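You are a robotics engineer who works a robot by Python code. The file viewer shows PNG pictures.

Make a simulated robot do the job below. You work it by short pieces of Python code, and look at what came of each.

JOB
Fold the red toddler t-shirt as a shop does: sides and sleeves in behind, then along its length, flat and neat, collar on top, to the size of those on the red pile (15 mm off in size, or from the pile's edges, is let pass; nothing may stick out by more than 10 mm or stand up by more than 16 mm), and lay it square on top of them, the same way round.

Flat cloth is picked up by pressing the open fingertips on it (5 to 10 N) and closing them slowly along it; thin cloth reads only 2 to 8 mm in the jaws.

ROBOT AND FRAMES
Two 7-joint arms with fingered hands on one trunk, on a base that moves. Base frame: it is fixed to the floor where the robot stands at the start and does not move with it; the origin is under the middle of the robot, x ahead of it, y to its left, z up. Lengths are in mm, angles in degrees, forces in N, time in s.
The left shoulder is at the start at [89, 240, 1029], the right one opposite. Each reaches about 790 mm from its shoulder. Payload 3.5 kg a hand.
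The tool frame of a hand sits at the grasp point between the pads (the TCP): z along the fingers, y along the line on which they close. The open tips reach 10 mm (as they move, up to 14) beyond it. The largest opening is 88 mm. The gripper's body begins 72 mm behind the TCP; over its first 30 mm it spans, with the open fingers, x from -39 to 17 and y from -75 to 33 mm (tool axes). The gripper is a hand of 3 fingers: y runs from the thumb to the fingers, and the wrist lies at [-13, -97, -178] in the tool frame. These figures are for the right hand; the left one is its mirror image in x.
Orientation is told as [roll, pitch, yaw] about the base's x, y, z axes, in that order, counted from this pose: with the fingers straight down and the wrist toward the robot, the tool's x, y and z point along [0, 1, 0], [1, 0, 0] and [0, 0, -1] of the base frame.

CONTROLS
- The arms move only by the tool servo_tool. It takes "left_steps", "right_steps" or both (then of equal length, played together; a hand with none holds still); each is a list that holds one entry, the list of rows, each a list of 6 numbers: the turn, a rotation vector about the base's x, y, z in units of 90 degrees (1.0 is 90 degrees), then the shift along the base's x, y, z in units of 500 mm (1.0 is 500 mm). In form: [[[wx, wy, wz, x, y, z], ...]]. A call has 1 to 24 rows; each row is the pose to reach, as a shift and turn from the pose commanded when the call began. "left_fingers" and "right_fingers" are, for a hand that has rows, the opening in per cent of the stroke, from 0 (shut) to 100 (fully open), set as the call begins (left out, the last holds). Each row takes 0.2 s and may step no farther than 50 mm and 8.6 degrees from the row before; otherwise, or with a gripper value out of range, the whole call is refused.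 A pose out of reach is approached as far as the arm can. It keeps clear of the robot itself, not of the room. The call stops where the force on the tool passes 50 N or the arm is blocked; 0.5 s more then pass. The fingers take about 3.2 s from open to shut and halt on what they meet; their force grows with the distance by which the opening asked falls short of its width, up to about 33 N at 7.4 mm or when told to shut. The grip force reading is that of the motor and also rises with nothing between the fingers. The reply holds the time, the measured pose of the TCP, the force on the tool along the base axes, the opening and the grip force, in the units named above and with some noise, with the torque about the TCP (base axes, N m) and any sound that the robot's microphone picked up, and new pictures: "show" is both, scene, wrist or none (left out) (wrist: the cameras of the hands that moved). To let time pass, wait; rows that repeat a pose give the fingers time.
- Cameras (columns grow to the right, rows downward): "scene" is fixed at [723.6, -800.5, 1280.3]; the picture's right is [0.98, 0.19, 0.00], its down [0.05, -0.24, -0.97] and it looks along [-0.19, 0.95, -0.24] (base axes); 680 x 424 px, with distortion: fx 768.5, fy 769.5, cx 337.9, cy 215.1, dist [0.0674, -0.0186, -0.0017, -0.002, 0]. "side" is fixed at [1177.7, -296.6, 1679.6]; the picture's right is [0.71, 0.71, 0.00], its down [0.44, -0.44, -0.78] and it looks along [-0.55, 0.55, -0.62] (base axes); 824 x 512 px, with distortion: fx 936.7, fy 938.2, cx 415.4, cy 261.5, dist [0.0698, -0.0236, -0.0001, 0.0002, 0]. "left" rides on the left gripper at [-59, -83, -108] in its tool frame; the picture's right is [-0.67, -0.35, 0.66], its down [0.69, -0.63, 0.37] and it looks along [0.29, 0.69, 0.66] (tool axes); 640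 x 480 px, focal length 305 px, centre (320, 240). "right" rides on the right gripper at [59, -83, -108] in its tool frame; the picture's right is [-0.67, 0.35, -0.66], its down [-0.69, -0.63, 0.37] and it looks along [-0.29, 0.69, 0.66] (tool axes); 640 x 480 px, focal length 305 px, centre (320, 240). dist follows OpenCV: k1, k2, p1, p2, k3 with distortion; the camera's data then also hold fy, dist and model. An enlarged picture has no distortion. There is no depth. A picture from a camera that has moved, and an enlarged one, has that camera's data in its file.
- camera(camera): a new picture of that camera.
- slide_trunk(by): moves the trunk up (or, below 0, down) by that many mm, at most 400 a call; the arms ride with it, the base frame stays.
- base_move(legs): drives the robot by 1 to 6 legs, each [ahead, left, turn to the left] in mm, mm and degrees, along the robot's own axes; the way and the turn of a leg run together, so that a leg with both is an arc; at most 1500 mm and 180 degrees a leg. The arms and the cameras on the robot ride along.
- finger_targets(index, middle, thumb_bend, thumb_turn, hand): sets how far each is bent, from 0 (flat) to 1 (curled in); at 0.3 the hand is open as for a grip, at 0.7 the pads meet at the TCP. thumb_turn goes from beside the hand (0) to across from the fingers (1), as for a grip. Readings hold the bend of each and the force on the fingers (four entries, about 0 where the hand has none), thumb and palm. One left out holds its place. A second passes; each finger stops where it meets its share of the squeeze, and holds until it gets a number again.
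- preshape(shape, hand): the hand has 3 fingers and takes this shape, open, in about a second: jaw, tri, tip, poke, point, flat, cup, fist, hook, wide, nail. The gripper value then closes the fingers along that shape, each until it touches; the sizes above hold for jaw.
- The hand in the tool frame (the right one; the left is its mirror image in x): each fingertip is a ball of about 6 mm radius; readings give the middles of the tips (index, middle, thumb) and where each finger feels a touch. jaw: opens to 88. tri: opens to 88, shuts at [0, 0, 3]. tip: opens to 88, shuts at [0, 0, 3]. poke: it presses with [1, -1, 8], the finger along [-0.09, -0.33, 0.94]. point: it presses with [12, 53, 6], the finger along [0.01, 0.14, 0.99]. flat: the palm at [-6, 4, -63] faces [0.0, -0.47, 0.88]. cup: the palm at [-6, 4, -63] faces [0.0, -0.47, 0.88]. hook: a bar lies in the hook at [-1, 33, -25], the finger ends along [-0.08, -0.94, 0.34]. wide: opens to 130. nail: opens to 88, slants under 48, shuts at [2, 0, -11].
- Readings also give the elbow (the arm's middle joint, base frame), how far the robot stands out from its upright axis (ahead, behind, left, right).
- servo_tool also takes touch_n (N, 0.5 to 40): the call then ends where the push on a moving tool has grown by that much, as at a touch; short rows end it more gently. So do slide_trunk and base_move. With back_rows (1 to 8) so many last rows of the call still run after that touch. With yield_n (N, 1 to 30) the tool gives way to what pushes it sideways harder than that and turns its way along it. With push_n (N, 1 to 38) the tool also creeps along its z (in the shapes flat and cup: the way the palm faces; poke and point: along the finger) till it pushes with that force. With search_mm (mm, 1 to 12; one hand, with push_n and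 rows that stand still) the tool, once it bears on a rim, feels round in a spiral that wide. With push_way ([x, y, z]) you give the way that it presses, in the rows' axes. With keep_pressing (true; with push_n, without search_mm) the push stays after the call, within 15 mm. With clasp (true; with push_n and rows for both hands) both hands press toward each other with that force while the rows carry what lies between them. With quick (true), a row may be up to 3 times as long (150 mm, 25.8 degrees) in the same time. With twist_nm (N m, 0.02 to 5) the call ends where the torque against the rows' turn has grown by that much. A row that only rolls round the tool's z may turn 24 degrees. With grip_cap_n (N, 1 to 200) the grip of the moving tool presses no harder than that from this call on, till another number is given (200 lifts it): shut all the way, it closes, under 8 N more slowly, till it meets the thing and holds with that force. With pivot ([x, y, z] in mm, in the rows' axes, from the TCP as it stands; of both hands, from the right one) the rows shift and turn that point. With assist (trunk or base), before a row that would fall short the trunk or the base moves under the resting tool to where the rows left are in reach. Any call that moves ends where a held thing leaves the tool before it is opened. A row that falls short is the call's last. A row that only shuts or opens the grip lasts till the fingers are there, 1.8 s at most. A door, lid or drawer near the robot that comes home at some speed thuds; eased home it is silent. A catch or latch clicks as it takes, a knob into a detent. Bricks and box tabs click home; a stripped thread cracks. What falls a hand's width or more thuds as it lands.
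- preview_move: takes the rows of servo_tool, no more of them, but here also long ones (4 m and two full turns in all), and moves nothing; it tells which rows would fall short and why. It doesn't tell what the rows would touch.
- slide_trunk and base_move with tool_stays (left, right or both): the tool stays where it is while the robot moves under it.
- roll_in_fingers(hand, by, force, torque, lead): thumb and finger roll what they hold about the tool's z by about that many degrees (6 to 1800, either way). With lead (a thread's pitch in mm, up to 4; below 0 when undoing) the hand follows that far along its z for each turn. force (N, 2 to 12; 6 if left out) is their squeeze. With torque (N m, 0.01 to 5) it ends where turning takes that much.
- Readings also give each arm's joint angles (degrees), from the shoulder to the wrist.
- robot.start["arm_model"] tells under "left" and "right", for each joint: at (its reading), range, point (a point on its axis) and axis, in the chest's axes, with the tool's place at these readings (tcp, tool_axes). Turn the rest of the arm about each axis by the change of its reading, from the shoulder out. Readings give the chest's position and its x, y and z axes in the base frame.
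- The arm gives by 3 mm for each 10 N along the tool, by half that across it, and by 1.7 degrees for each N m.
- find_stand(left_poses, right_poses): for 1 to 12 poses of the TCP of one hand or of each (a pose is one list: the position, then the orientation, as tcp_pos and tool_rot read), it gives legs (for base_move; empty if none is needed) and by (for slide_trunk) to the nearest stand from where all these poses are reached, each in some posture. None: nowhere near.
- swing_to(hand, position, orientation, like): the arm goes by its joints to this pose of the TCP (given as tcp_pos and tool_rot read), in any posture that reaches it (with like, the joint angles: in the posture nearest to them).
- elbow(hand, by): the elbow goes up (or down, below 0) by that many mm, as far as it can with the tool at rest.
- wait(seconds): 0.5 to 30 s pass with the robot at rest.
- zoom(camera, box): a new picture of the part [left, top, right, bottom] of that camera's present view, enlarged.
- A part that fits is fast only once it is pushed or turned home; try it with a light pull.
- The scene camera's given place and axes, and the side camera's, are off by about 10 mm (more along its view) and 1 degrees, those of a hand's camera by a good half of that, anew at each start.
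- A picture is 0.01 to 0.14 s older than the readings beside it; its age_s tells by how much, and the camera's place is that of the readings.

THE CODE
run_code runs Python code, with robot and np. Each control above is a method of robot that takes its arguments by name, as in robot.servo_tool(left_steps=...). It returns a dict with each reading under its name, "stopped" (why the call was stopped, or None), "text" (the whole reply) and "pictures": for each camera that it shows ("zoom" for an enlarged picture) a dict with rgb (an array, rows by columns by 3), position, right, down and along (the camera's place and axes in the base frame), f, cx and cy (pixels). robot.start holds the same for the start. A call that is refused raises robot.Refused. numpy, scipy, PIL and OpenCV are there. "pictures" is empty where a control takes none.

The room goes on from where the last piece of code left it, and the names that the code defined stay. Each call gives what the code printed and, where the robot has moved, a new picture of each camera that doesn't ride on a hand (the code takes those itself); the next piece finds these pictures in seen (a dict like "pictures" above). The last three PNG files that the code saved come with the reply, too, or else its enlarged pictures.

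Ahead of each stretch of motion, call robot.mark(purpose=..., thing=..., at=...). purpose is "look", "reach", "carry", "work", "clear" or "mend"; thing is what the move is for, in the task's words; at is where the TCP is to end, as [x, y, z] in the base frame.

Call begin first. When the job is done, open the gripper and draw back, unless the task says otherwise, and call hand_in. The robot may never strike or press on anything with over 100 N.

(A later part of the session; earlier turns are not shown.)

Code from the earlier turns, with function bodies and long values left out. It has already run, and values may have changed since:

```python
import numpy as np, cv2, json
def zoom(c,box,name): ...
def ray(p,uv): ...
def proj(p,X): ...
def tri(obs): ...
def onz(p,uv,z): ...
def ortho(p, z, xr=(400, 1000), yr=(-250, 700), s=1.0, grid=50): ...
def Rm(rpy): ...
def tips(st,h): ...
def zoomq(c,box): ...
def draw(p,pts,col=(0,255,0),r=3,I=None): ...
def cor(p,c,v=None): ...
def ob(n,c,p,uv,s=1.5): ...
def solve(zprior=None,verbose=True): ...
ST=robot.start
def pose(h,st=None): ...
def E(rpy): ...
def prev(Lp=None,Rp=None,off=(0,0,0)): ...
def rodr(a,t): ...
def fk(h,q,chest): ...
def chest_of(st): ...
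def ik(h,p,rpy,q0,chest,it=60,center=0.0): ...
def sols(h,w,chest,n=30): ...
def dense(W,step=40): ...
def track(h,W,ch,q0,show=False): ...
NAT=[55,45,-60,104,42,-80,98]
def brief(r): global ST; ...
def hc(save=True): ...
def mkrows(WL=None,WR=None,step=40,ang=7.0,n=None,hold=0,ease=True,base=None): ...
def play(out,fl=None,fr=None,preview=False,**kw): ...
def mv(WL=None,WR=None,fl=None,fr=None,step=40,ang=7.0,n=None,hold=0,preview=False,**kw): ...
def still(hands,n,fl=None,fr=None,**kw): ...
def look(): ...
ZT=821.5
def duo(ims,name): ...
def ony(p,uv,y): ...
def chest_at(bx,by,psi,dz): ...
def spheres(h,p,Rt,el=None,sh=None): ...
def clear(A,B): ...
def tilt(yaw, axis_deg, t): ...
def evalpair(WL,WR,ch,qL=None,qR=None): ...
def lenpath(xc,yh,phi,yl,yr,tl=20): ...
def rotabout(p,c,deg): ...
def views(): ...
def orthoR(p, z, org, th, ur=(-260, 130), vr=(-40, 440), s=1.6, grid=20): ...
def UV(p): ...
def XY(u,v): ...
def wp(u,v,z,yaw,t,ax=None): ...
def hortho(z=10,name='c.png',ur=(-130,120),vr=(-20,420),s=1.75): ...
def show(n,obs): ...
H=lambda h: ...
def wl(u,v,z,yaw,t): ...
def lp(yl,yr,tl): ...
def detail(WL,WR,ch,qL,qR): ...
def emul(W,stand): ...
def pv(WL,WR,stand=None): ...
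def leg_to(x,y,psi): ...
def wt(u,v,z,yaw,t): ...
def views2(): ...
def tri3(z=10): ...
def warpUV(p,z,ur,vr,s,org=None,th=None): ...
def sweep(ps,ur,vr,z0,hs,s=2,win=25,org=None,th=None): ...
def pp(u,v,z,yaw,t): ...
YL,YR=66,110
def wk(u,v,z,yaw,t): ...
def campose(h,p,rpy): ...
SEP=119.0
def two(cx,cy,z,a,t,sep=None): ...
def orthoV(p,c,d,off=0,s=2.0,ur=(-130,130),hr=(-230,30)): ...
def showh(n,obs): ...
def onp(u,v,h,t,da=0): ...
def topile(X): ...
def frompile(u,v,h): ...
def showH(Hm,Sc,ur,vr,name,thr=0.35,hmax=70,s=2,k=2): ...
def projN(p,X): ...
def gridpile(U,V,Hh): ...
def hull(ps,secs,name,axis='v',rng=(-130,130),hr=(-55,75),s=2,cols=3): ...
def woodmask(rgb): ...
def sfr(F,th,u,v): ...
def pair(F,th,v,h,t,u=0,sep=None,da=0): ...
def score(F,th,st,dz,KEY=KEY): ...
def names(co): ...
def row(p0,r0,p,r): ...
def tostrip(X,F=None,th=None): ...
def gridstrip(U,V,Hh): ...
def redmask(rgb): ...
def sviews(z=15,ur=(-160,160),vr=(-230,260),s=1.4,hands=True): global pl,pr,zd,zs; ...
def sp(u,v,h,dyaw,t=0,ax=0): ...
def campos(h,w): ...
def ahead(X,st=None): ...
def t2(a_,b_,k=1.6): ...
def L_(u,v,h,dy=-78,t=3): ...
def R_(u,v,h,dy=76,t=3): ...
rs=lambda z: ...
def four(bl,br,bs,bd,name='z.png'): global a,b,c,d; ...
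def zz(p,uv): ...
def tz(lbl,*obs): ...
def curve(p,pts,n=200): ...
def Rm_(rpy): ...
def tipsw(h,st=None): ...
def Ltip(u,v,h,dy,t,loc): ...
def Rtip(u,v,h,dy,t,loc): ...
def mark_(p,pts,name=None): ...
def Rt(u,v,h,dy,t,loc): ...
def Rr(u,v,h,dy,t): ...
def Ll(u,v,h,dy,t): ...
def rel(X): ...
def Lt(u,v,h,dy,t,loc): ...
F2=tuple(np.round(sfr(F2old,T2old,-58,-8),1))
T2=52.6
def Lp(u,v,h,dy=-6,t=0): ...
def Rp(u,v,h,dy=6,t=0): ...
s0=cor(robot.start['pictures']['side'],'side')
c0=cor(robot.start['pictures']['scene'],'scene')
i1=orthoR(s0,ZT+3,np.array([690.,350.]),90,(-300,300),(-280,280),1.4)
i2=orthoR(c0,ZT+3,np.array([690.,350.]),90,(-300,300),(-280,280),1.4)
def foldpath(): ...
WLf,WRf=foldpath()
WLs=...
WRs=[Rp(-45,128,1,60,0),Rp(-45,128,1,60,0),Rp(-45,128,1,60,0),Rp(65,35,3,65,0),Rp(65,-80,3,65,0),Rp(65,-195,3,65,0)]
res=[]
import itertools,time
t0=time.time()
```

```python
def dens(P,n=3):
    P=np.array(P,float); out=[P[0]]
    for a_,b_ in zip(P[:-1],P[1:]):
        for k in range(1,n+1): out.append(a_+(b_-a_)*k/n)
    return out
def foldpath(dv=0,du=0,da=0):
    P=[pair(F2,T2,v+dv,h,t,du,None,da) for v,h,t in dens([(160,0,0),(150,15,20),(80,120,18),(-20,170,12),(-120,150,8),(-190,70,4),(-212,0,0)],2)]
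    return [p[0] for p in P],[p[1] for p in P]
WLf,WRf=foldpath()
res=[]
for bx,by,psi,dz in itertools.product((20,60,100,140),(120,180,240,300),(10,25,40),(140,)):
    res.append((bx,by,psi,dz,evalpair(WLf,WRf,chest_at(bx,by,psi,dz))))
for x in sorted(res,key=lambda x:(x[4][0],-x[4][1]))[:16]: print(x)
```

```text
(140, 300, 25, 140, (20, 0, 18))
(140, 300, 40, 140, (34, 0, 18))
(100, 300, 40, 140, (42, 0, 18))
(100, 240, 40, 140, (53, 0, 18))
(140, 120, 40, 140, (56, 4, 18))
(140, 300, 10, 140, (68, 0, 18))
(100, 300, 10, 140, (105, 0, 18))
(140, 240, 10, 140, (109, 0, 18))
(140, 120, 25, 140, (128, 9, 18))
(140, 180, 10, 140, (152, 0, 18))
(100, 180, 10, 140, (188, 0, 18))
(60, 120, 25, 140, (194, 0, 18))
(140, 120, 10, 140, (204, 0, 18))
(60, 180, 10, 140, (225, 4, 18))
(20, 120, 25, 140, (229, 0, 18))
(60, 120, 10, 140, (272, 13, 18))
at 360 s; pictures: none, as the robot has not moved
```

```python
for st in [(140,300,25,140),(100,200,45,140),(140,200,52,140)]:
    print(st); detail(WLf[::2],WRf[::2],chest_at(*st),NAT,NAT)
```

```text
(140, 300, 25, 140)
[665. 549. 832.] [ 66.  19. -63.  73.  51. -87.  98.] 0 42 [336. 251. -97.] | [ 74.  34. -76.  55. 105. -43.  -7.] 0 53 | 18
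[659. 541. 846.] [ 69.  18. -55.  64.  74. -88.  86.] 0 41 [342. 247. -80.] | [ 83.  18. -76.  22. 124. -75. -10.] 0 20 | 18
[617. 485. 952.] [  75.   23.  -54.   87.   87. -111.  112.] 0 46 [352. 258. -43.] | [ 87.  49. -80.  76. 121. -73.  16.] 0 43 | 18
[ 556.  406. 1002.] [  85.   20.  -62.  103.  100. -127.  142.] 0 30 [358. 226.   3.] | [ 87.  73. -78. 109. 115. -66.  25.] 0 35 | 18
[495. 326. 982.] [ 102.   12.  -80.  108.  103. -117.  161.] 0 11 [345. 158.  74.] | [ 78.  92. -77. 131. 104. -53.  25.] 0 13 | 18
[453. 271. 902.] [ 112.   -5.  -96.  103.   98. -103.  172.] 2 0 [305.  69.  79.] | [ 60. 101. -82. 139.  74. -32.  25.] 0 5 | 18
[439. 253. 832.] [ 104.  -16. -103.   94.   92. -106.  172.] 19 0 [288.  38.  18.] | [ 42.  96. -80. 135.  38. -22.  42.] 0 9 | 18
(100, 200, 45, 140)
[665. 549. 832.] [ 86. -18. -75.   2.  70. -42.  45.] 49 0 [286.  49. -48.] | [ 69.  47. -72.  52. 106. -41.  -4.] 0 50 | 18
[659. 541. 846.] [ 88. -15. -63.   2.  86. -60.  37.] 85 0 [298.  58. -29.] | [ 80.  26. -71.   8. 127. -75. -14.] 5 6 | 18
[617. 485. 952.] [ 124.  -23.   20.   32.  158. -158.  -24.] 1087 0 [234.   6. 123.] | [ 170.  -23.  -15.    2.  153. -154. -172.] 1071 0 | 2
[ 556.  406. 1002.] [  74.  -12.  -32.   72.   65. -126.   91.] 0 11 [309.  98. -77.] | [ 170.  -14.   -1.    2.  141. -148. -172.] 1074 0 | 18
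[495. 326. 982.] [  78.   -4.  -57.   92.   82. -129.  122.] 0 19 [326. 123. -63.] | [ 170.   -3.   -2.    2.  127. -131. -172.] 1166 0 | 18
[453. 271. 902.] [  77.   -6.  -76.   96.   75. -122.  136.] 0 17 [318. 113. -75.] | [ 170.    7.   -2.    2.  119. -120. -172.] 1311 0 | 18
[439. 253. 832.] [  73.  -10.  -88.   91.   63. -115.  138.] 0 13 [ 301.  103. -103.] | [ 170.   16.   -3.    2.  112. -110. -172.] 1455 0 | 18
(140, 200, 52, 140)
[665. 549. 832.] [ 86. -21. -77.   5.  72. -43.  44.] 33 2 [274.  35. -49.] | [ 63.  63. -75.  76.  88. -35.  20.] 0 68 | 18
[659. 541. 846.] [ 89. -19. -65.   5.  89. -62.  37.] 71 3 [286.  43. -32.] | [ 72.  56. -77.  60. 117. -63.  13.] 0 47 | 18
[617. 485. 952.] [  67.  -23.   -5.   71.   41. -113.   37.] 145 0 [ 276.   67. -105.] | [ 78.  78. -78.  93. 115. -66.  30.] 0 49 | 18
[ 556.  406. 1002.] [  76.   -9.  -42.   78.   75. -125.   96.] 0 14 [315. 102. -68.] | [ 78. 100. -76. 123. 109. -60.  39.] 0 21 | 18
[495. 326. 982.] [  82.   -4.  -63.   97.   86. -126.  124.] 0 19 [328. 117. -43.] | [ 69. 119. -79. 144.  91. -43.  43.] 7 0 | 18
[453. 271. 902.] [  82.   -7.  -81.  102.   77. -120.  139.] 0 16 [316. 100. -59.] | [  67.  122. -108.  144.   28.  -29.   72.] 107 0 | 18
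[439. 253. 832.] [  74.  -12.  -92.   97.   64. -117.  141.] 0 11 [ 295.   93. -103.] | [  57.  106. -120.  144.  -20.  -41.  115.] 25 0 | 18
at 360 s; pictures: none, as the robot has not moved
```

```python
def pth(pts,n=2,da=0):
    P=[pair(F2,T2,v,h,t,0,None,da) for v,h,t in dens(pts,n)]; return [p[0] for p in P],[p[1] for p in P]
near=pth([(-120,150,8),(-190,70,4),(-215,0,0)]); far=pth([(-60,165,10),(-20,170,12),(80,120,18),(150,15,20),(160,0,0),(120,120,0),(60,230,0)])
R_n=[];R_f=[]
for bx,by,psi,dz in itertools.product((60,100,140,180),(200,250,300,350),(10,25,40),(140,181)):
    ch=chest_at(bx,by,psi,dz); R_n.append(((bx,by,psi,dz),evalpair(*near,ch),evalpair(*far,ch)))
print('near'); [print(x) for x in sorted(R_n,key=lambda x:(x[1][0],-x[1][1]))[:14]]
print('far'); [print(x) for x in sorted(R_n,key=lambda x:(x[2][0],-x[2][1]))[:8]]
print('both'); [print(x) for x in sorted(R_n,key=lambda x:(max(x[1][0],x[2][0]),-min(x[1][1],x[2][1])))[:6]]
K=[pair(F2,T2,v,h,t) for v,h,t in [(-215,0,0),(-120,150,8),(80,120,18),(150,15,18),(160,0,0)]]
print(robot.find_stand(left_poses=[[float(x) for x in k[0]] for k in K],right_poses=[[float(x) for x in k[1]] for k in K])['text'])
```

```text
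near
((60, 200, 25, 140), (0, 25, 18), (1733, 0, 18))
((60, 200, 25, 181), (0, 25, 18), (1542, 0, 18))
((100, 200, 25, 181), (0, 24, 18), (1913, 0, 18))
((60, 200, 10, 181), (0, 18, 18), (225, 22, 18))
((60, 250, 25, 140), (0, 18, 18), (1350, 0, 18))
((100, 250, 25, 181), (0, 18, 18), (93, 0, 18))
((60, 250, 25, 181), (0, 17, 18), (1278, 0, 18))
((60, 200, 40, 140), (0, 14, 18), (104, 0, 18))
((60, 250, 10, 181), (0, 13, 18), (193, 1, 18))
((140, 200, 25, 181), (0, 13, 18), (93, 0, 18))
((60, 200, 40, 181), (0, 12, 18), (1191, 0, 18))
((60, 300, 10, 181), (0, 12, 18), (163, 16, 18))
((100, 200, 25, 140), (0, 12, 18), (1455, 0, 18))
((100, 200, 40, 181), (0, 12, 18), (1404, 0, 18))
far
((140, 300, 25, 140), (21, 0, 18), (0, 20, 18))
((180, 300, 25, 181), (32, 0, 18), (0, 17, 18))
((140, 350, 25, 140), (15, 0, 18), (0, 16, 18))
((180, 250, 25, 140), (65, 0, 18), (0, 16, 18))
((180, 200, 40, 140), (104, 0, 18), (0, 14, 18))
((140, 300, 40, 140), (37, 0, 18), (0, 13, 18))
((180, 250, 40, 181), (42, 0, 18), (0, 13, 18))
((180, 350, 25, 181), (23, 0, 18), (0, 13, 18))
both
((140, 350, 25, 181), (0, 0, 18), (0, 10, 18))
((100, 350, 25, 140), (0, 0, 18), (8, 15, 18))
((140, 350, 25, 140), (15, 0, 18), (0, 16, 18))
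((180, 200, 40, 181), (18, 0, 18), (1, 9, 18))
((140, 200, 40, 140), (21, 0, 18), (16, 19, 18))
((140, 300, 25, 140), (21, 0, 18), (0, 20, 18))
legs: None
by: None
at 360 s; pictures: scene, side
```

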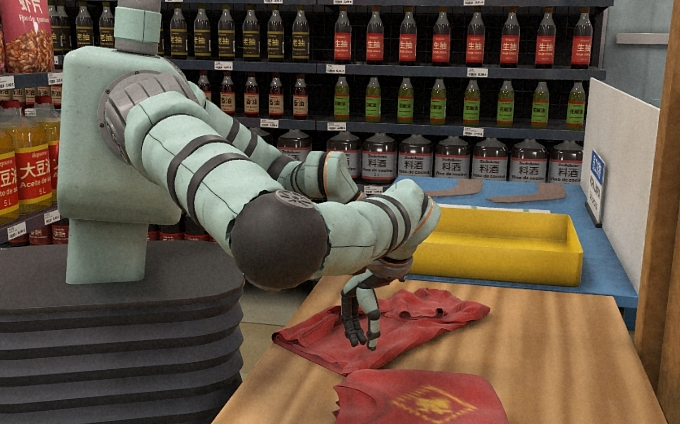

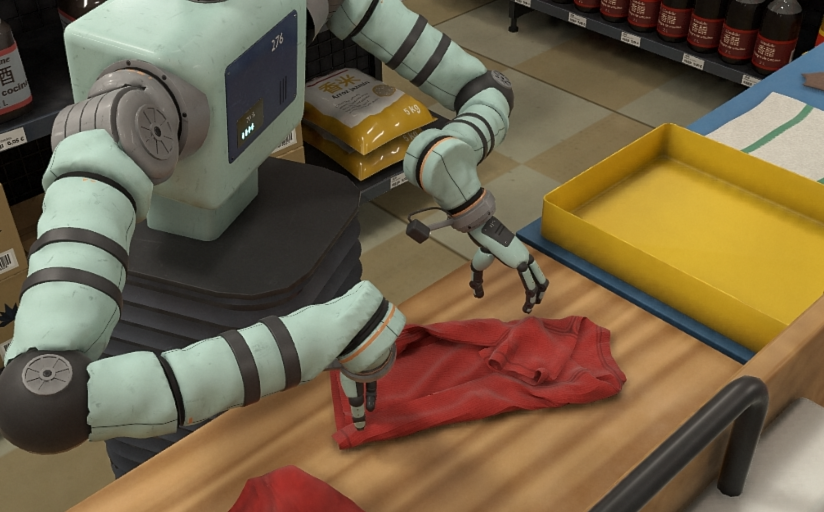

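```python
WL=[Lp(-74,22,46,-45),Lp(-70,22,36,-62),Lp(-66,24,24,-72),Lp(-65,25,12,-75),Lp(-65,25,6,-75),Lp(-65,24,3.5,-75)]
WR=[Rp(80,-120,55,76,8),Rp(65,-30,72,70,5),Rp(40,60,70,64,2),Rp(-10,118,52,60,0),Rp(-40,126,26,60,0),Rp(-40,126,1.5,60,0)]
pv(WL,WR); detail(WL,WR,chest_of(ST),ST['left_joint angles'],ST['right_joint angles'])
WS=[Lp(-65,-30,3.5,-75,1),Lp(-64,-90,4,-75,4),Lp(-63,-140,5,-75,9),Lp(-62,-185,5.5,-75,12)]
detail(WS,[WR[-1]]*4,chest_of(ST),ST['left_joint angles'],ST['right_joint angles'])
```

```text
['every row is in reach']
[570. 448. 877.] [  57.   29.  -64.  117.   58. -107.  103.] 0 27 [ 312.  318. -124.] | [ 40.  66. -41. 118. 119. -88. -27.] 0 26 | 108
[573. 445. 867.] [ 58.  34. -66. 115.  57. -87.  80.] 0 29 [ 311.  339. -111.] | [ 52.  54. -44. 103. 119. -89. -22.] 0 41 | 58
[577. 445. 855.] [ 59.  36. -67. 112.  58. -76.  65.] 0 32 [ 311.  345. -106.] | [ 60.  40. -46.  85. 114. -87. -22.] 0 50 | 36
[579. 445. 843.] [ 58.  36. -68. 110.  57. -72.  59.] 0 34 [ 309.  346. -109.] | [ 64.  28. -48.  72. 107. -81. -22.] 0 51 | 53
[579. 445. 837.] [ 57.  35. -68. 109.  57. -71.  59.] 0 35 [ 307.  345. -112.] | [ 63.  23. -49.  69. 103. -77. -23.] 0 46 | 41
[578. 444. 834.] [ 57.  35. -68. 109.  56. -71.  59.] 0 35 [ 307.  345. -114.] | [ 61.  21. -49.  66. 101. -75. -26.] 0 44 | 28
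[545. 401. 834.] [ 59.  32. -74. 115.  53. -78.  71.] 0 29 [ 313.  326. -116.] | [ 60.  20. -47.  65. 100. -77. -26.] 0 43 | 43
[510. 353. 835.] [ 59.  24. -76. 117.  55. -90.  82.] 0 27 [ 316.  289. -131.] | [ 60.  20. -47.  65. 100. -77. -26.] 0 43 | 83
[481. 312. 836.] [  60.   16.  -78.  116.   62. -101.   91.] 0 28 [ 317.  246. -138.] | [ 60.  20. -47.  65. 100. -77. -26.] 0 43 | 110
[454. 276. 836.] [  60.    9.  -80.  115.   66. -109.   98.] 0 29 [ 312.  209. -145.] | [ 60.  20. -47.  65. 100. -77. -26.] 0 43 | 115
at 360 s; pictures: scene, side
```

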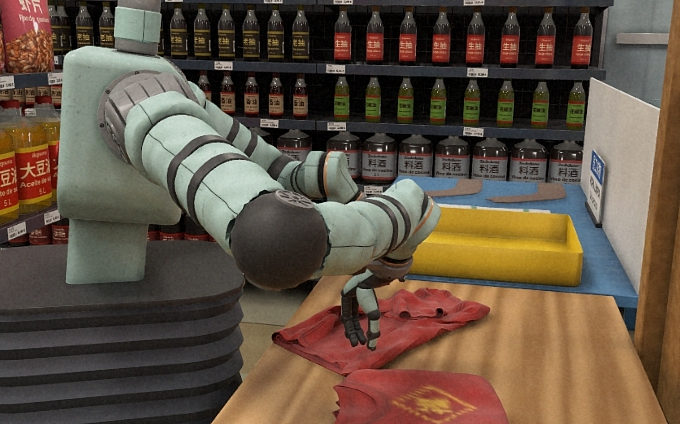

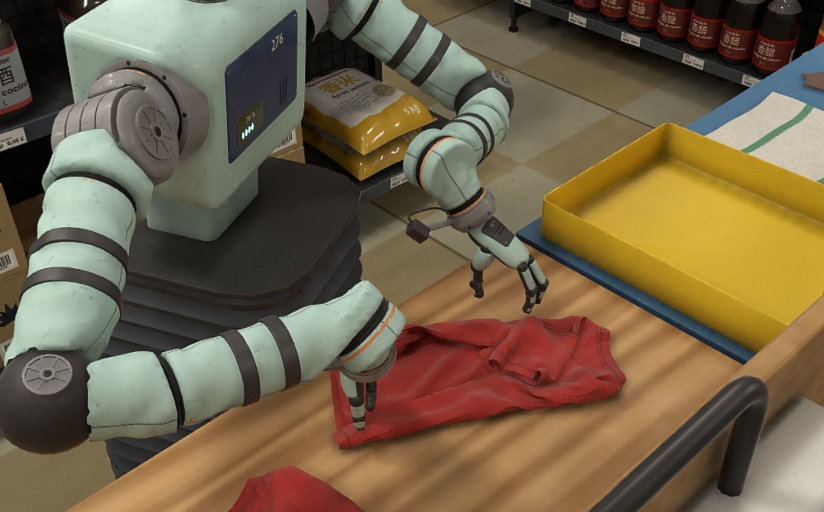

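```python
WR[-2]=Rp(-42,121,26,60,0);WR[-1]=Rp(-42,121,1.3,60,0)
robot.mark(purpose='work',thing='left side fold of the red t-shirt',at=[float(x) for x in np.round(WS[-1][:3])])
r=mv(WL,WR,fl=14,fr=0,step=26,ang=6.5)
print(tipsw('left'),tipsw('right'))
```

```text
t 364.7 stopped: None
left [578.2, 445.2, 834.9] [-0.1, 0.1, -22.3] F [1.4, -0.1, 1.9] w 12.5 g 0.1 ff [0.1, 0.0, 0.0, 0.1, 0.1, 0.0] q [ 56.  35. -67. 110.  56. -72.  59.]
right [654.2, 508.0, 832.7] [-0.1, 0.3, 112.8] F [1.7, -0.2, 2.5] w 0.0 g 14.2 ff [0.0, 0.0, 0.0, 0.0, 0.0, 0.0] q [ 60.  23. -50.  69. 101. -75. -24.]
  > left joints allow a turn about the tool's z of: [100.0, -90.0]
  > right joints allow a turn about the tool's z of: [60.0, -40.0]
[[-53.1  22.8  10.5]
 [-56.3  37.1  10.6]
 [-78.5  21.7  11.3]] [[-45.  115.6   9.6]
 [-42.3 129.9   9.2]
 [-41.6 121.6   9.7]]
at 365 s; pictures: scene, side
```

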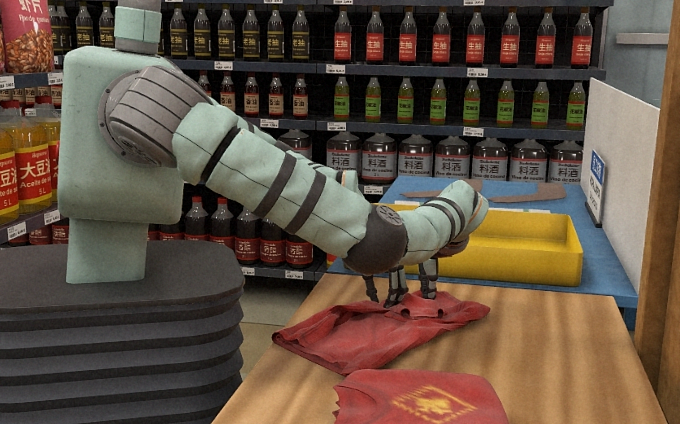

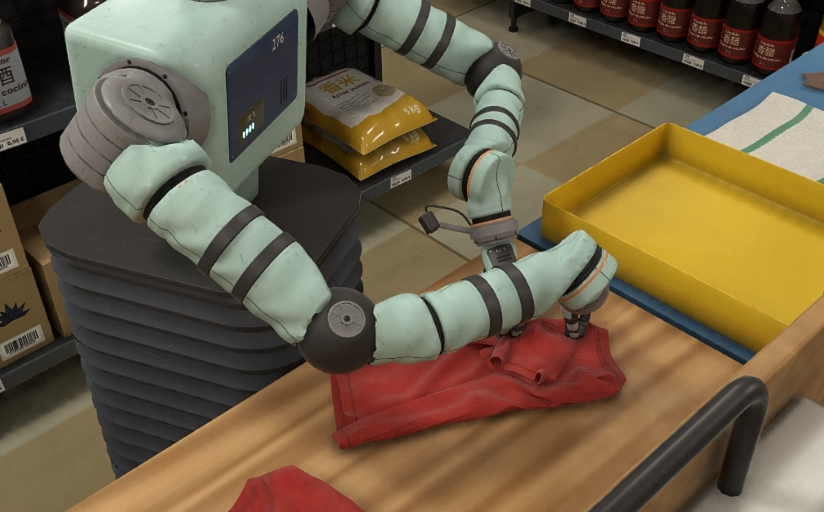

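```python
WL=[Lp(-65,24,3,-75),Lp(-65,22,2.6,-75),Lp(-63,-10,2.8,-75,0),Lp(-63,-55,3,-75,1)]
WR=[Rp(-42,121,0,60,0),Rp(-42,121,-0.9,60,0),Rp(-42,121,-0.9,60,0),Rp(-42,121,-0.9,60,0)]
out=mkrows(WL[1:],WR[1:],step=11,ang=5,base={'left':(np.array(WL[0][:3]),np.array(WL[0][3:])),'right':(np.array(WR[1][:3]),np.array(WR[1][3:]))})
out={'left':np.vstack([WL[0],WL[0],out['left']]),'right':np.vstack([WR[0],WR[1],out['right']])}
r=play(out)
print(tipsw('left'),tipsw('right'))
Q=look(); sviews(z=10,ur=(-140,160),vr=(-260,200),s=1.6)
four([100,0,640,480],[0,0,480,400],[265,265,520,380],[320,280,650,460])
```

```text
t 367.7 stopped: None
left [531.6, 379.7, 834.3] [0.0, 0.8, -22.3] F [3.3, 1.7, 2.6] w 12.8 g 0.0 ff [0.1, 0.0, 0.0, 0.1, 0.1, 0.1] q [ 54.  27. -71. 117.  52. -86.  73.]
right [656.0, 506.7, 831.6] [-0.1, -0.3, 112.3] F [-1.0, -0.5, 7.8] w 0.0 g 14.5 ff [0.1, 0.0, 0.1, 0.0, 0.0, 0.0] q [ 60.  23. -50.  69. 101. -74. -25.]
  > left joints allow a turn about the tool's z of: [100.0, -70.0]
  > right joints allow a turn about the tool's z of: [110.0, -40.0]
[[-48.7 -57.   10. ]
 [-53.6 -43.2   9.8]
 [-75.8 -59.1   9.6]] [[-42.5 114.2   7.9]
 [-39.7 130.4   7.3]
 [-41.1 123.5   8.9]]
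at 368 s; pictures: scene, side, hands.png, o.png, z.png
```

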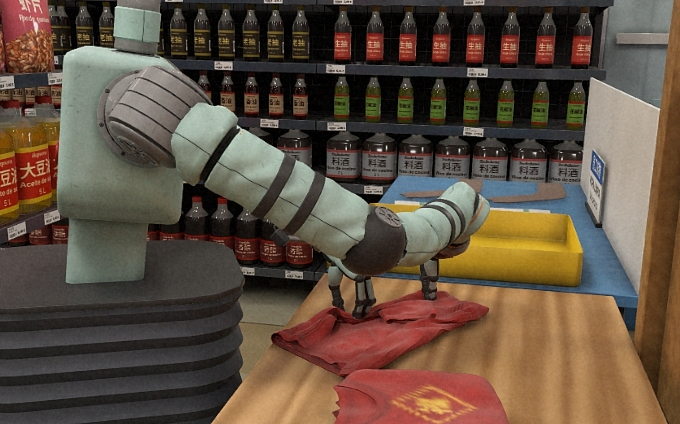

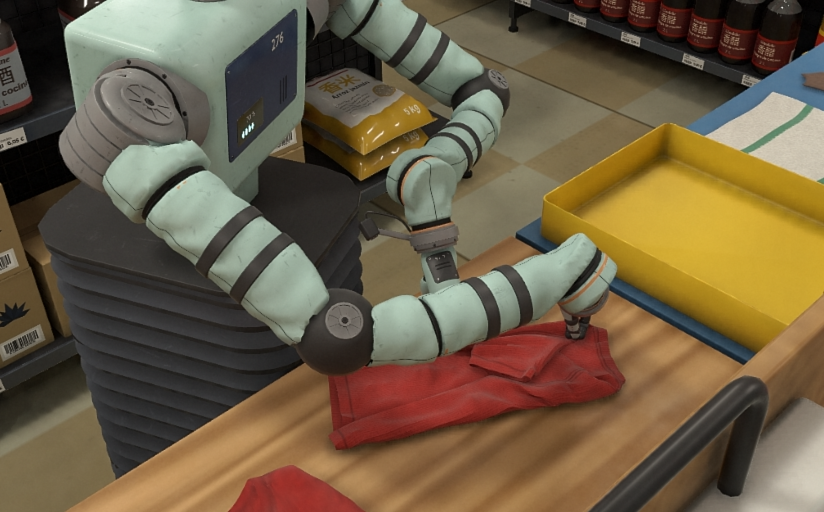

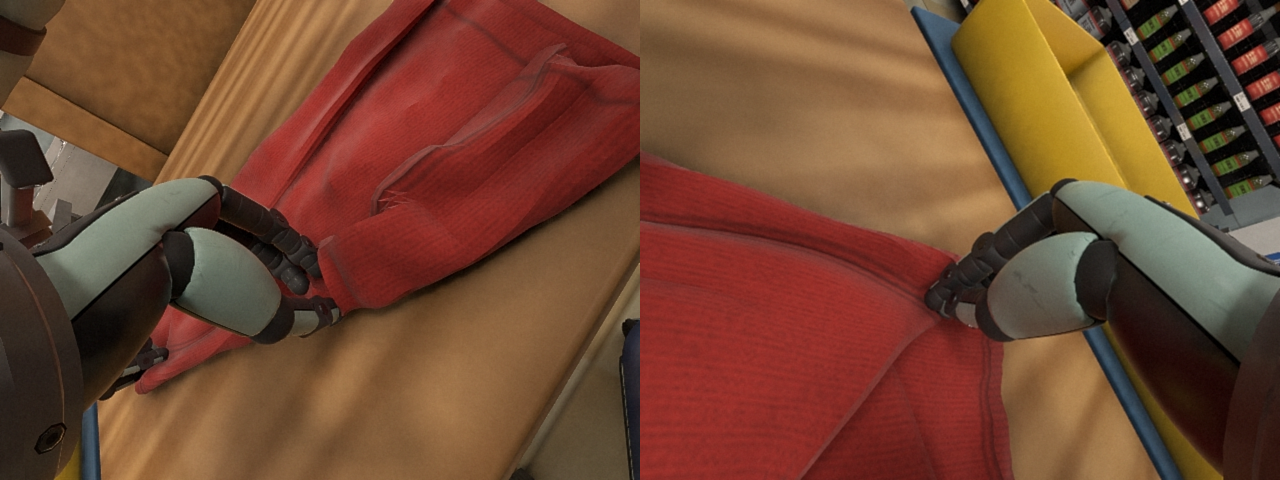

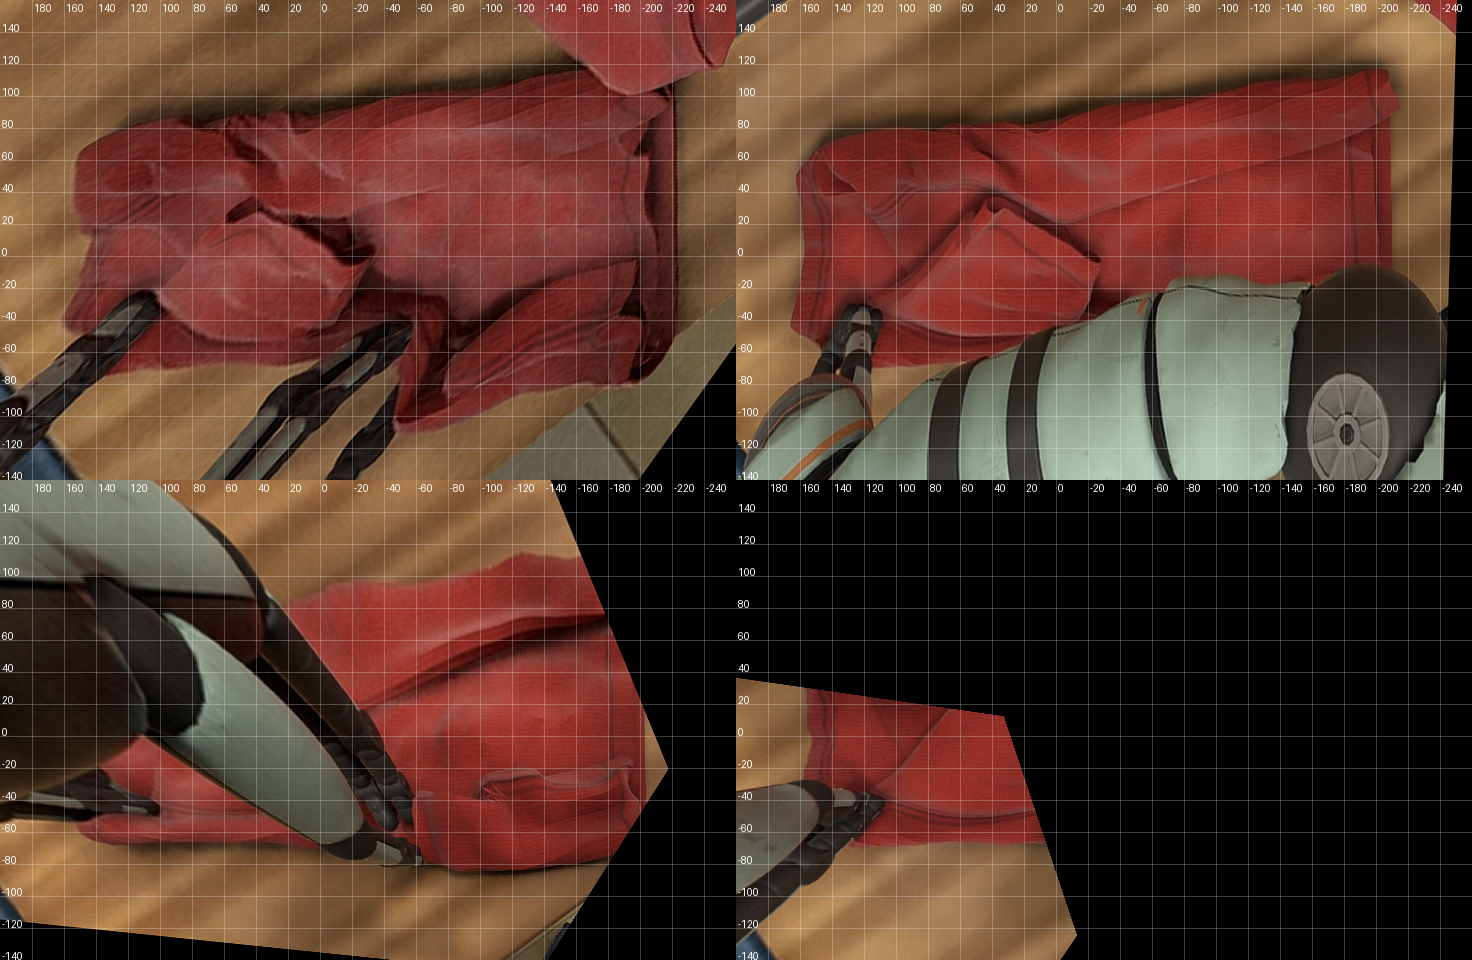

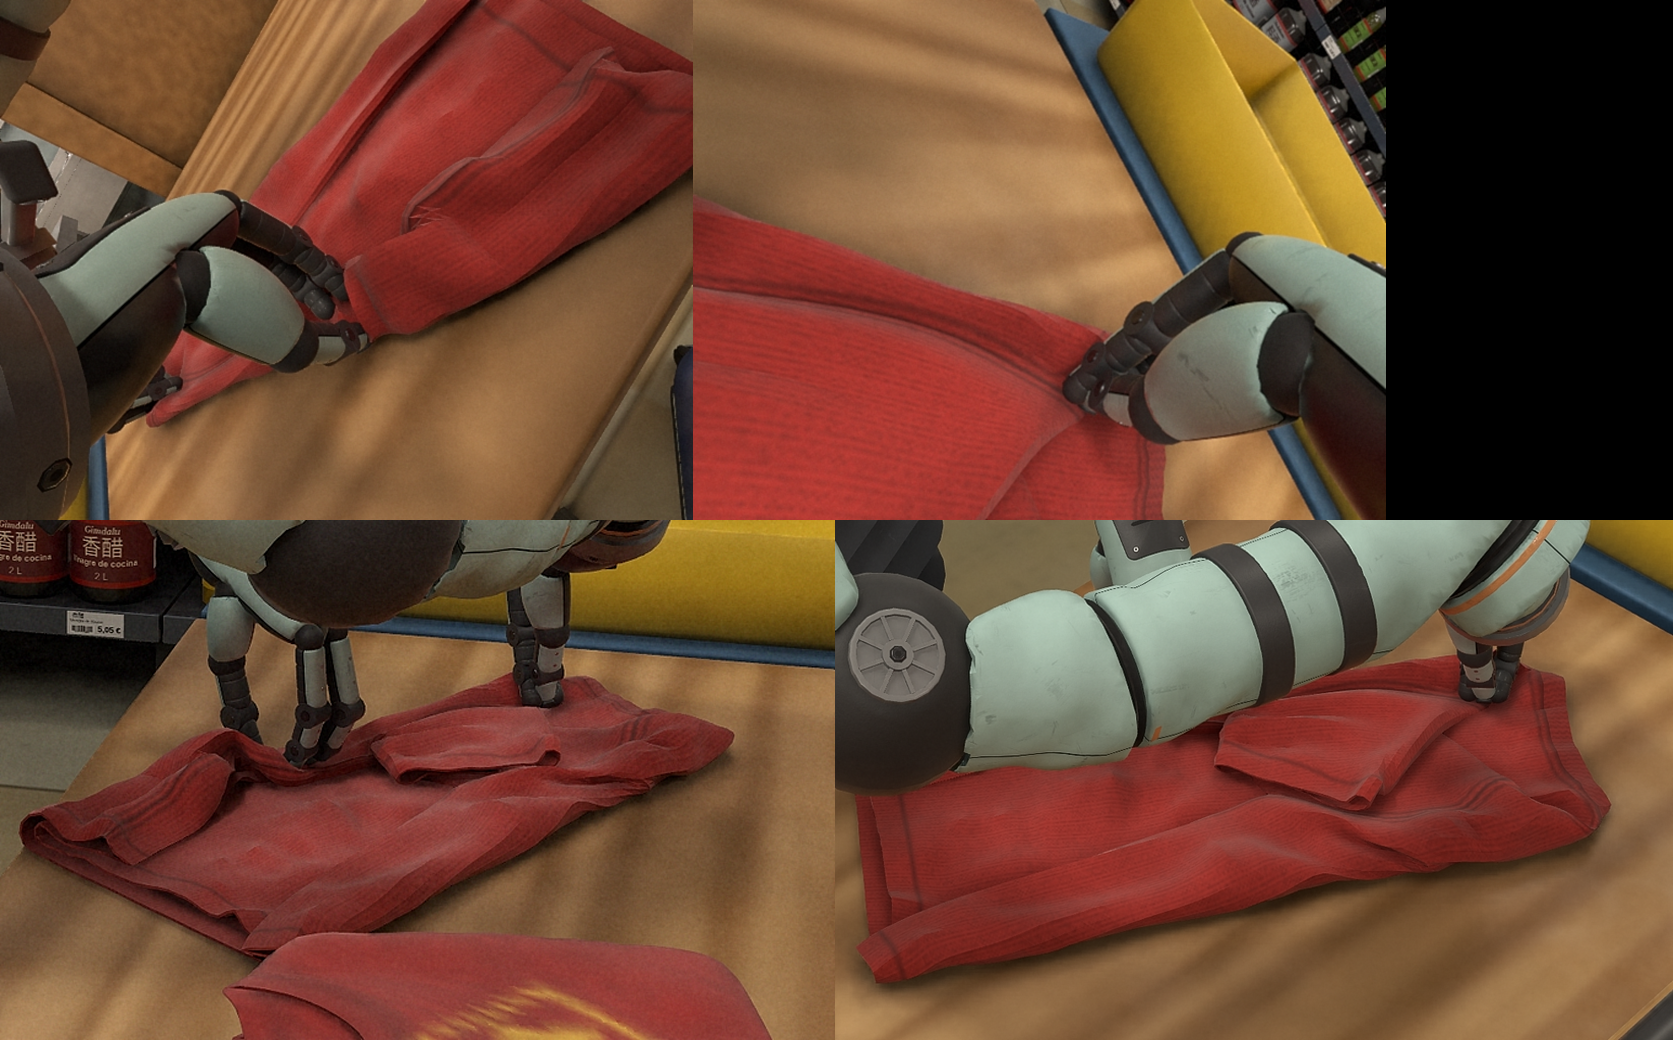

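```python
WL=[Lp(-64,-85,4,-75,3),Lp(-64,-125,4.6,-75,7)]
r=mv(WL,None,step=10,ang=5)
print(tipsw('left'))
Q=look()
four([200,0,640,380],[0,0,480,400],[260,280,420,380],[310,290,520,460])
```

```text
t 370.1 stopped: None
left [490.8, 326.2, 836.5] [0.2, 6.6, -22.3] F [5.4, 7.0, 7.7] w 11.8 g 0.0 ff [0.1, 0.0, 0.0, 0.0, 0.1, 0.1] q [  55.   17.  -75.  117.   58. -102.   86.]
right [655.9, 506.6, 831.5] [0.0, -0.2, 112.3] F [-1.7, -3.2, 8.3] w 0.0 g 14.3 ff [0.1, 0.0, 0.0, 0.0, 0.1, 0.0] q [ 60.  23. -50.  69. 101. -74. -25.]
  > left joints allow a turn about the tool's z of: [120.0, -50.0]
[[ -50.7 -124.5    9. ]
 [ -53.9 -110.6   10.8]
 [ -75.3 -126.1   14.8]]
at 370 s; pictures: scene, side, tips.png, hands.png, z.png
```

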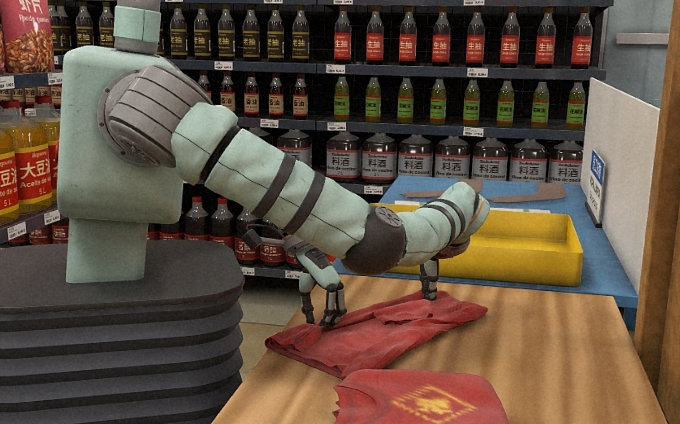

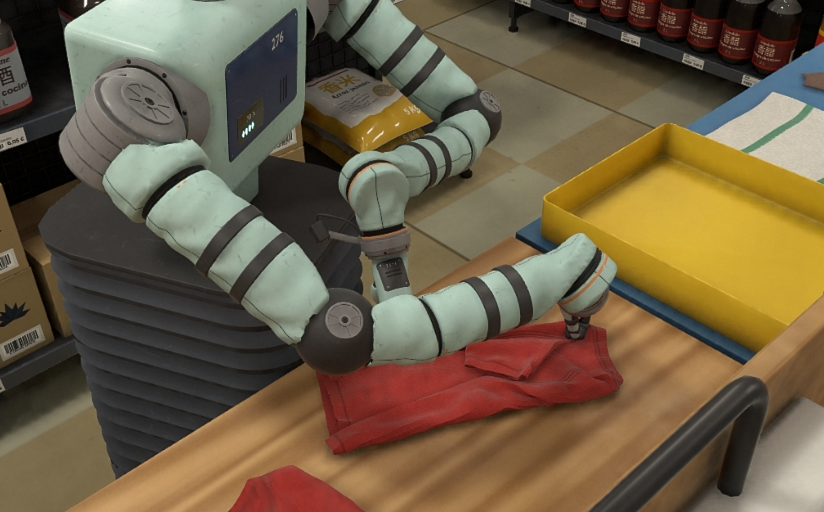

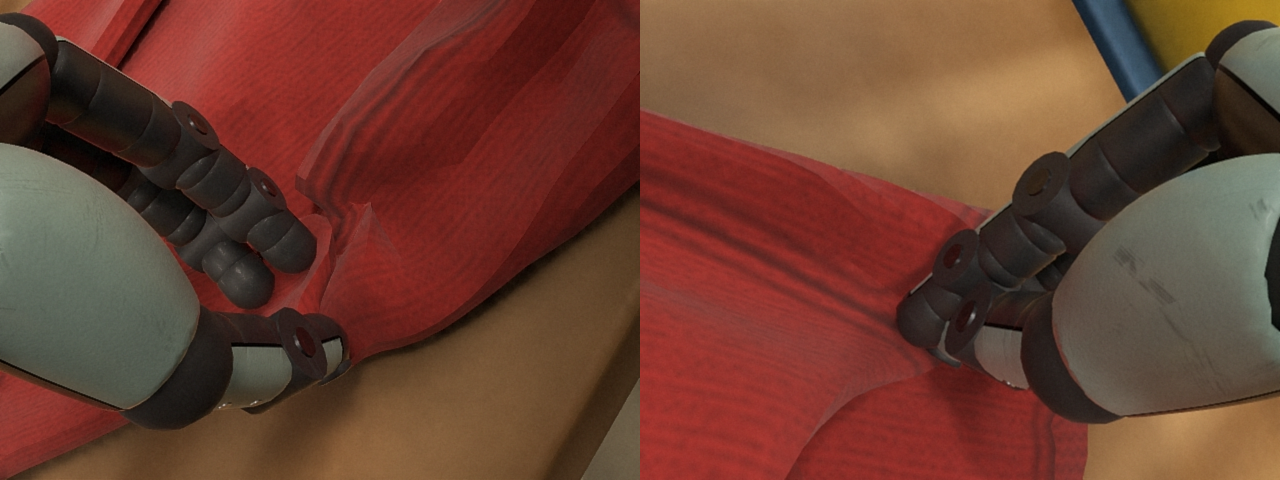

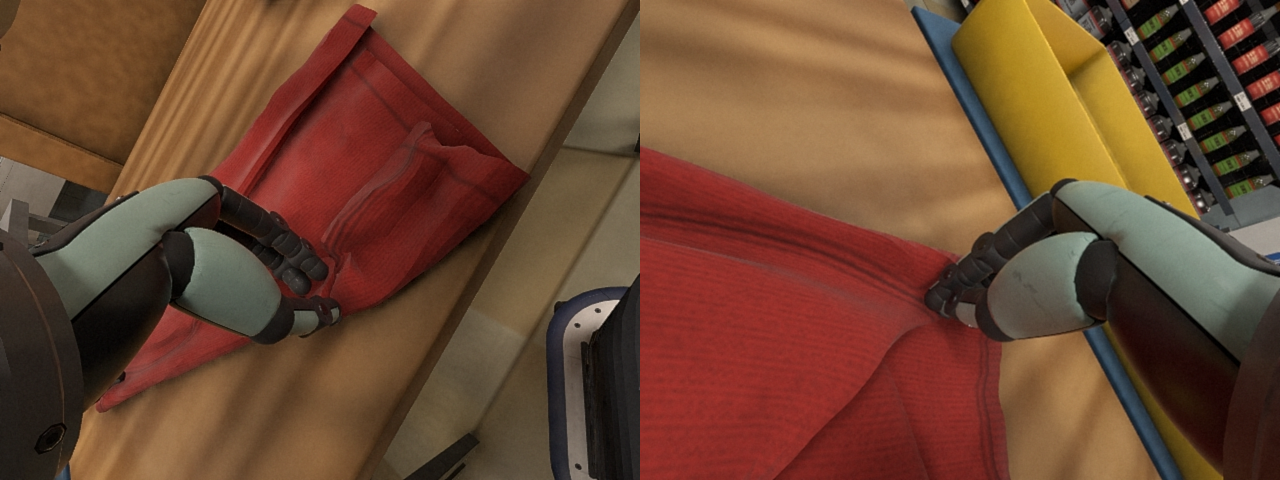

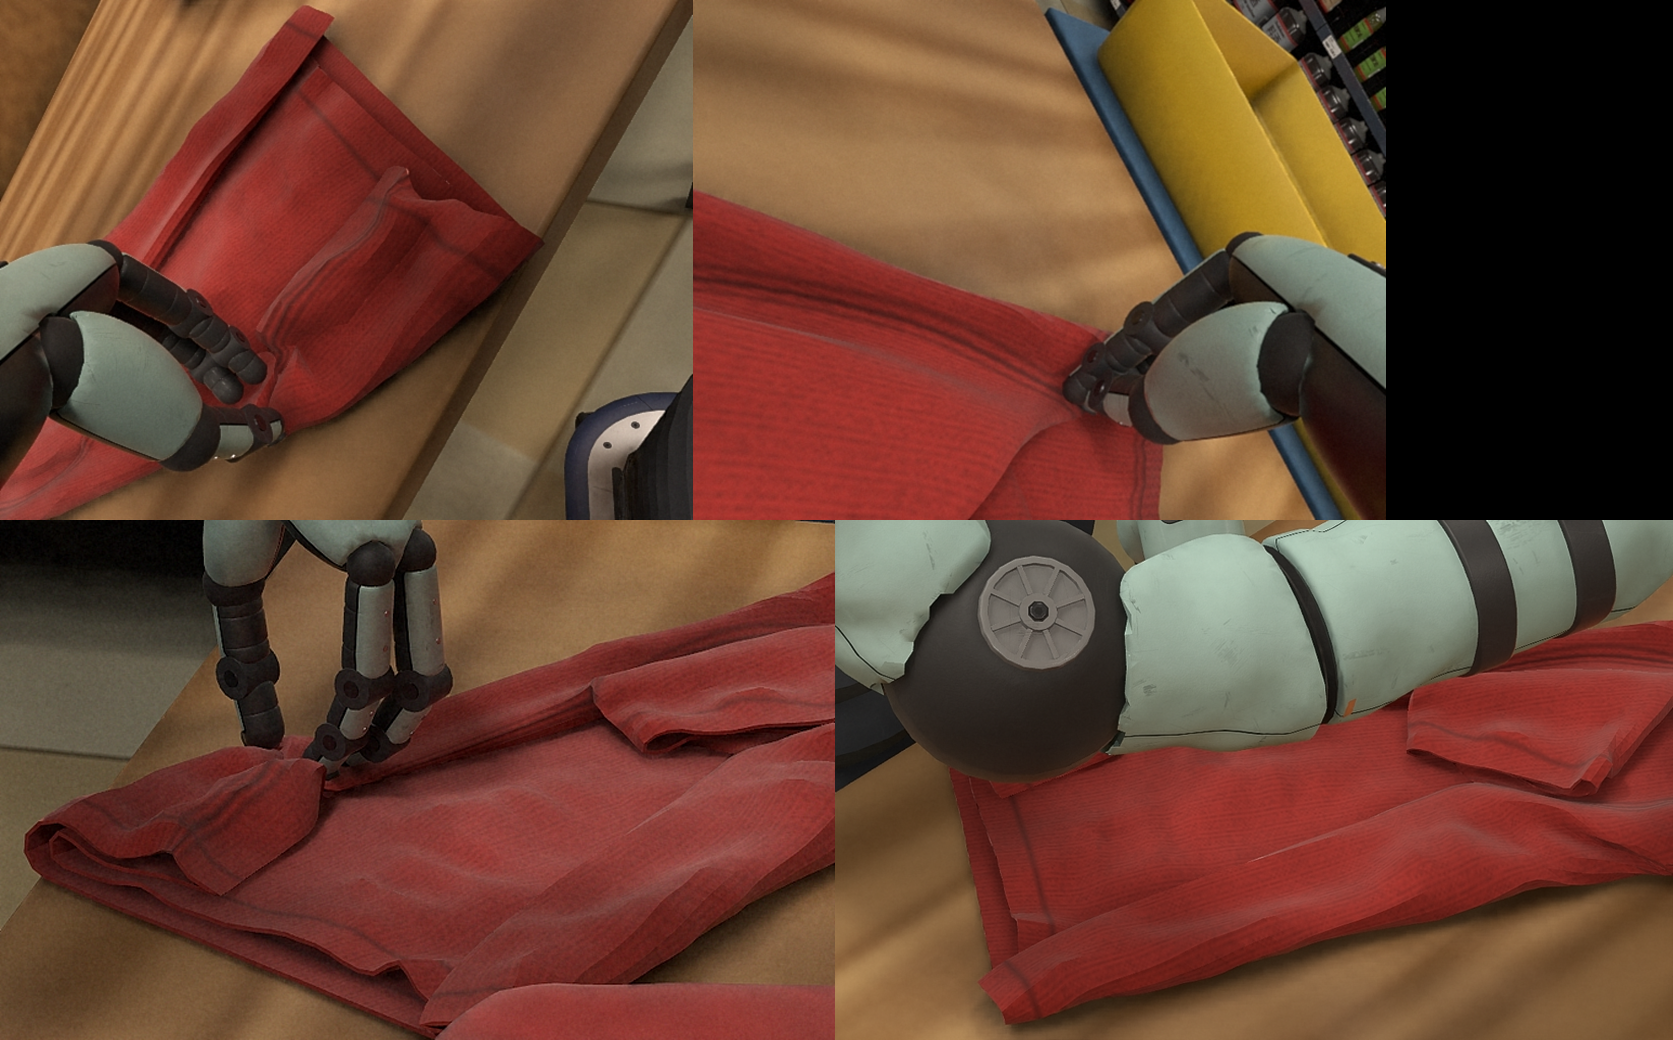

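```python
WL=[Lp(-64,-119,9,-75,7),Lp(-63,-120,24,-75,8),Lp(-62,-135,44,-75,9)]
r=mv(WL,None,step=10,ang=5)
Q=look(); sviews(z=10,ur=(-140,160),vr=(-260,200),s=1.6)
four([140,60,640,480],[0,0,480,400],[260,265,520,380],[310,280,650,460])
```

```text
t 372.4 stopped: None
left [483.6, 313.7, 871.8] [-0.2, 9.6, -22.7] F [0.7, -0.6, 0.9] w 12.2 g 0.0 ff [0.0, 0.0, 0.1, 0.0, 0.0, 0.0] q [  60.   14.  -72.  119.   70. -110.   92.]
right [656.4, 506.5, 831.5] [-0.1, -0.3, 112.3] F [-0.4, -0.3, 7.3] w 0.0 g 14.1 ff [0.1, 0.0, 0.0, 0.0, 0.0, 0.0] q [ 60.  23. -50.  69. 101. -74. -25.]
  > left joints allow a turn about the tool's z of: [120.0, -40.0]
at 372 s; pictures: scene, side, hands.png, o.png, z.png
```

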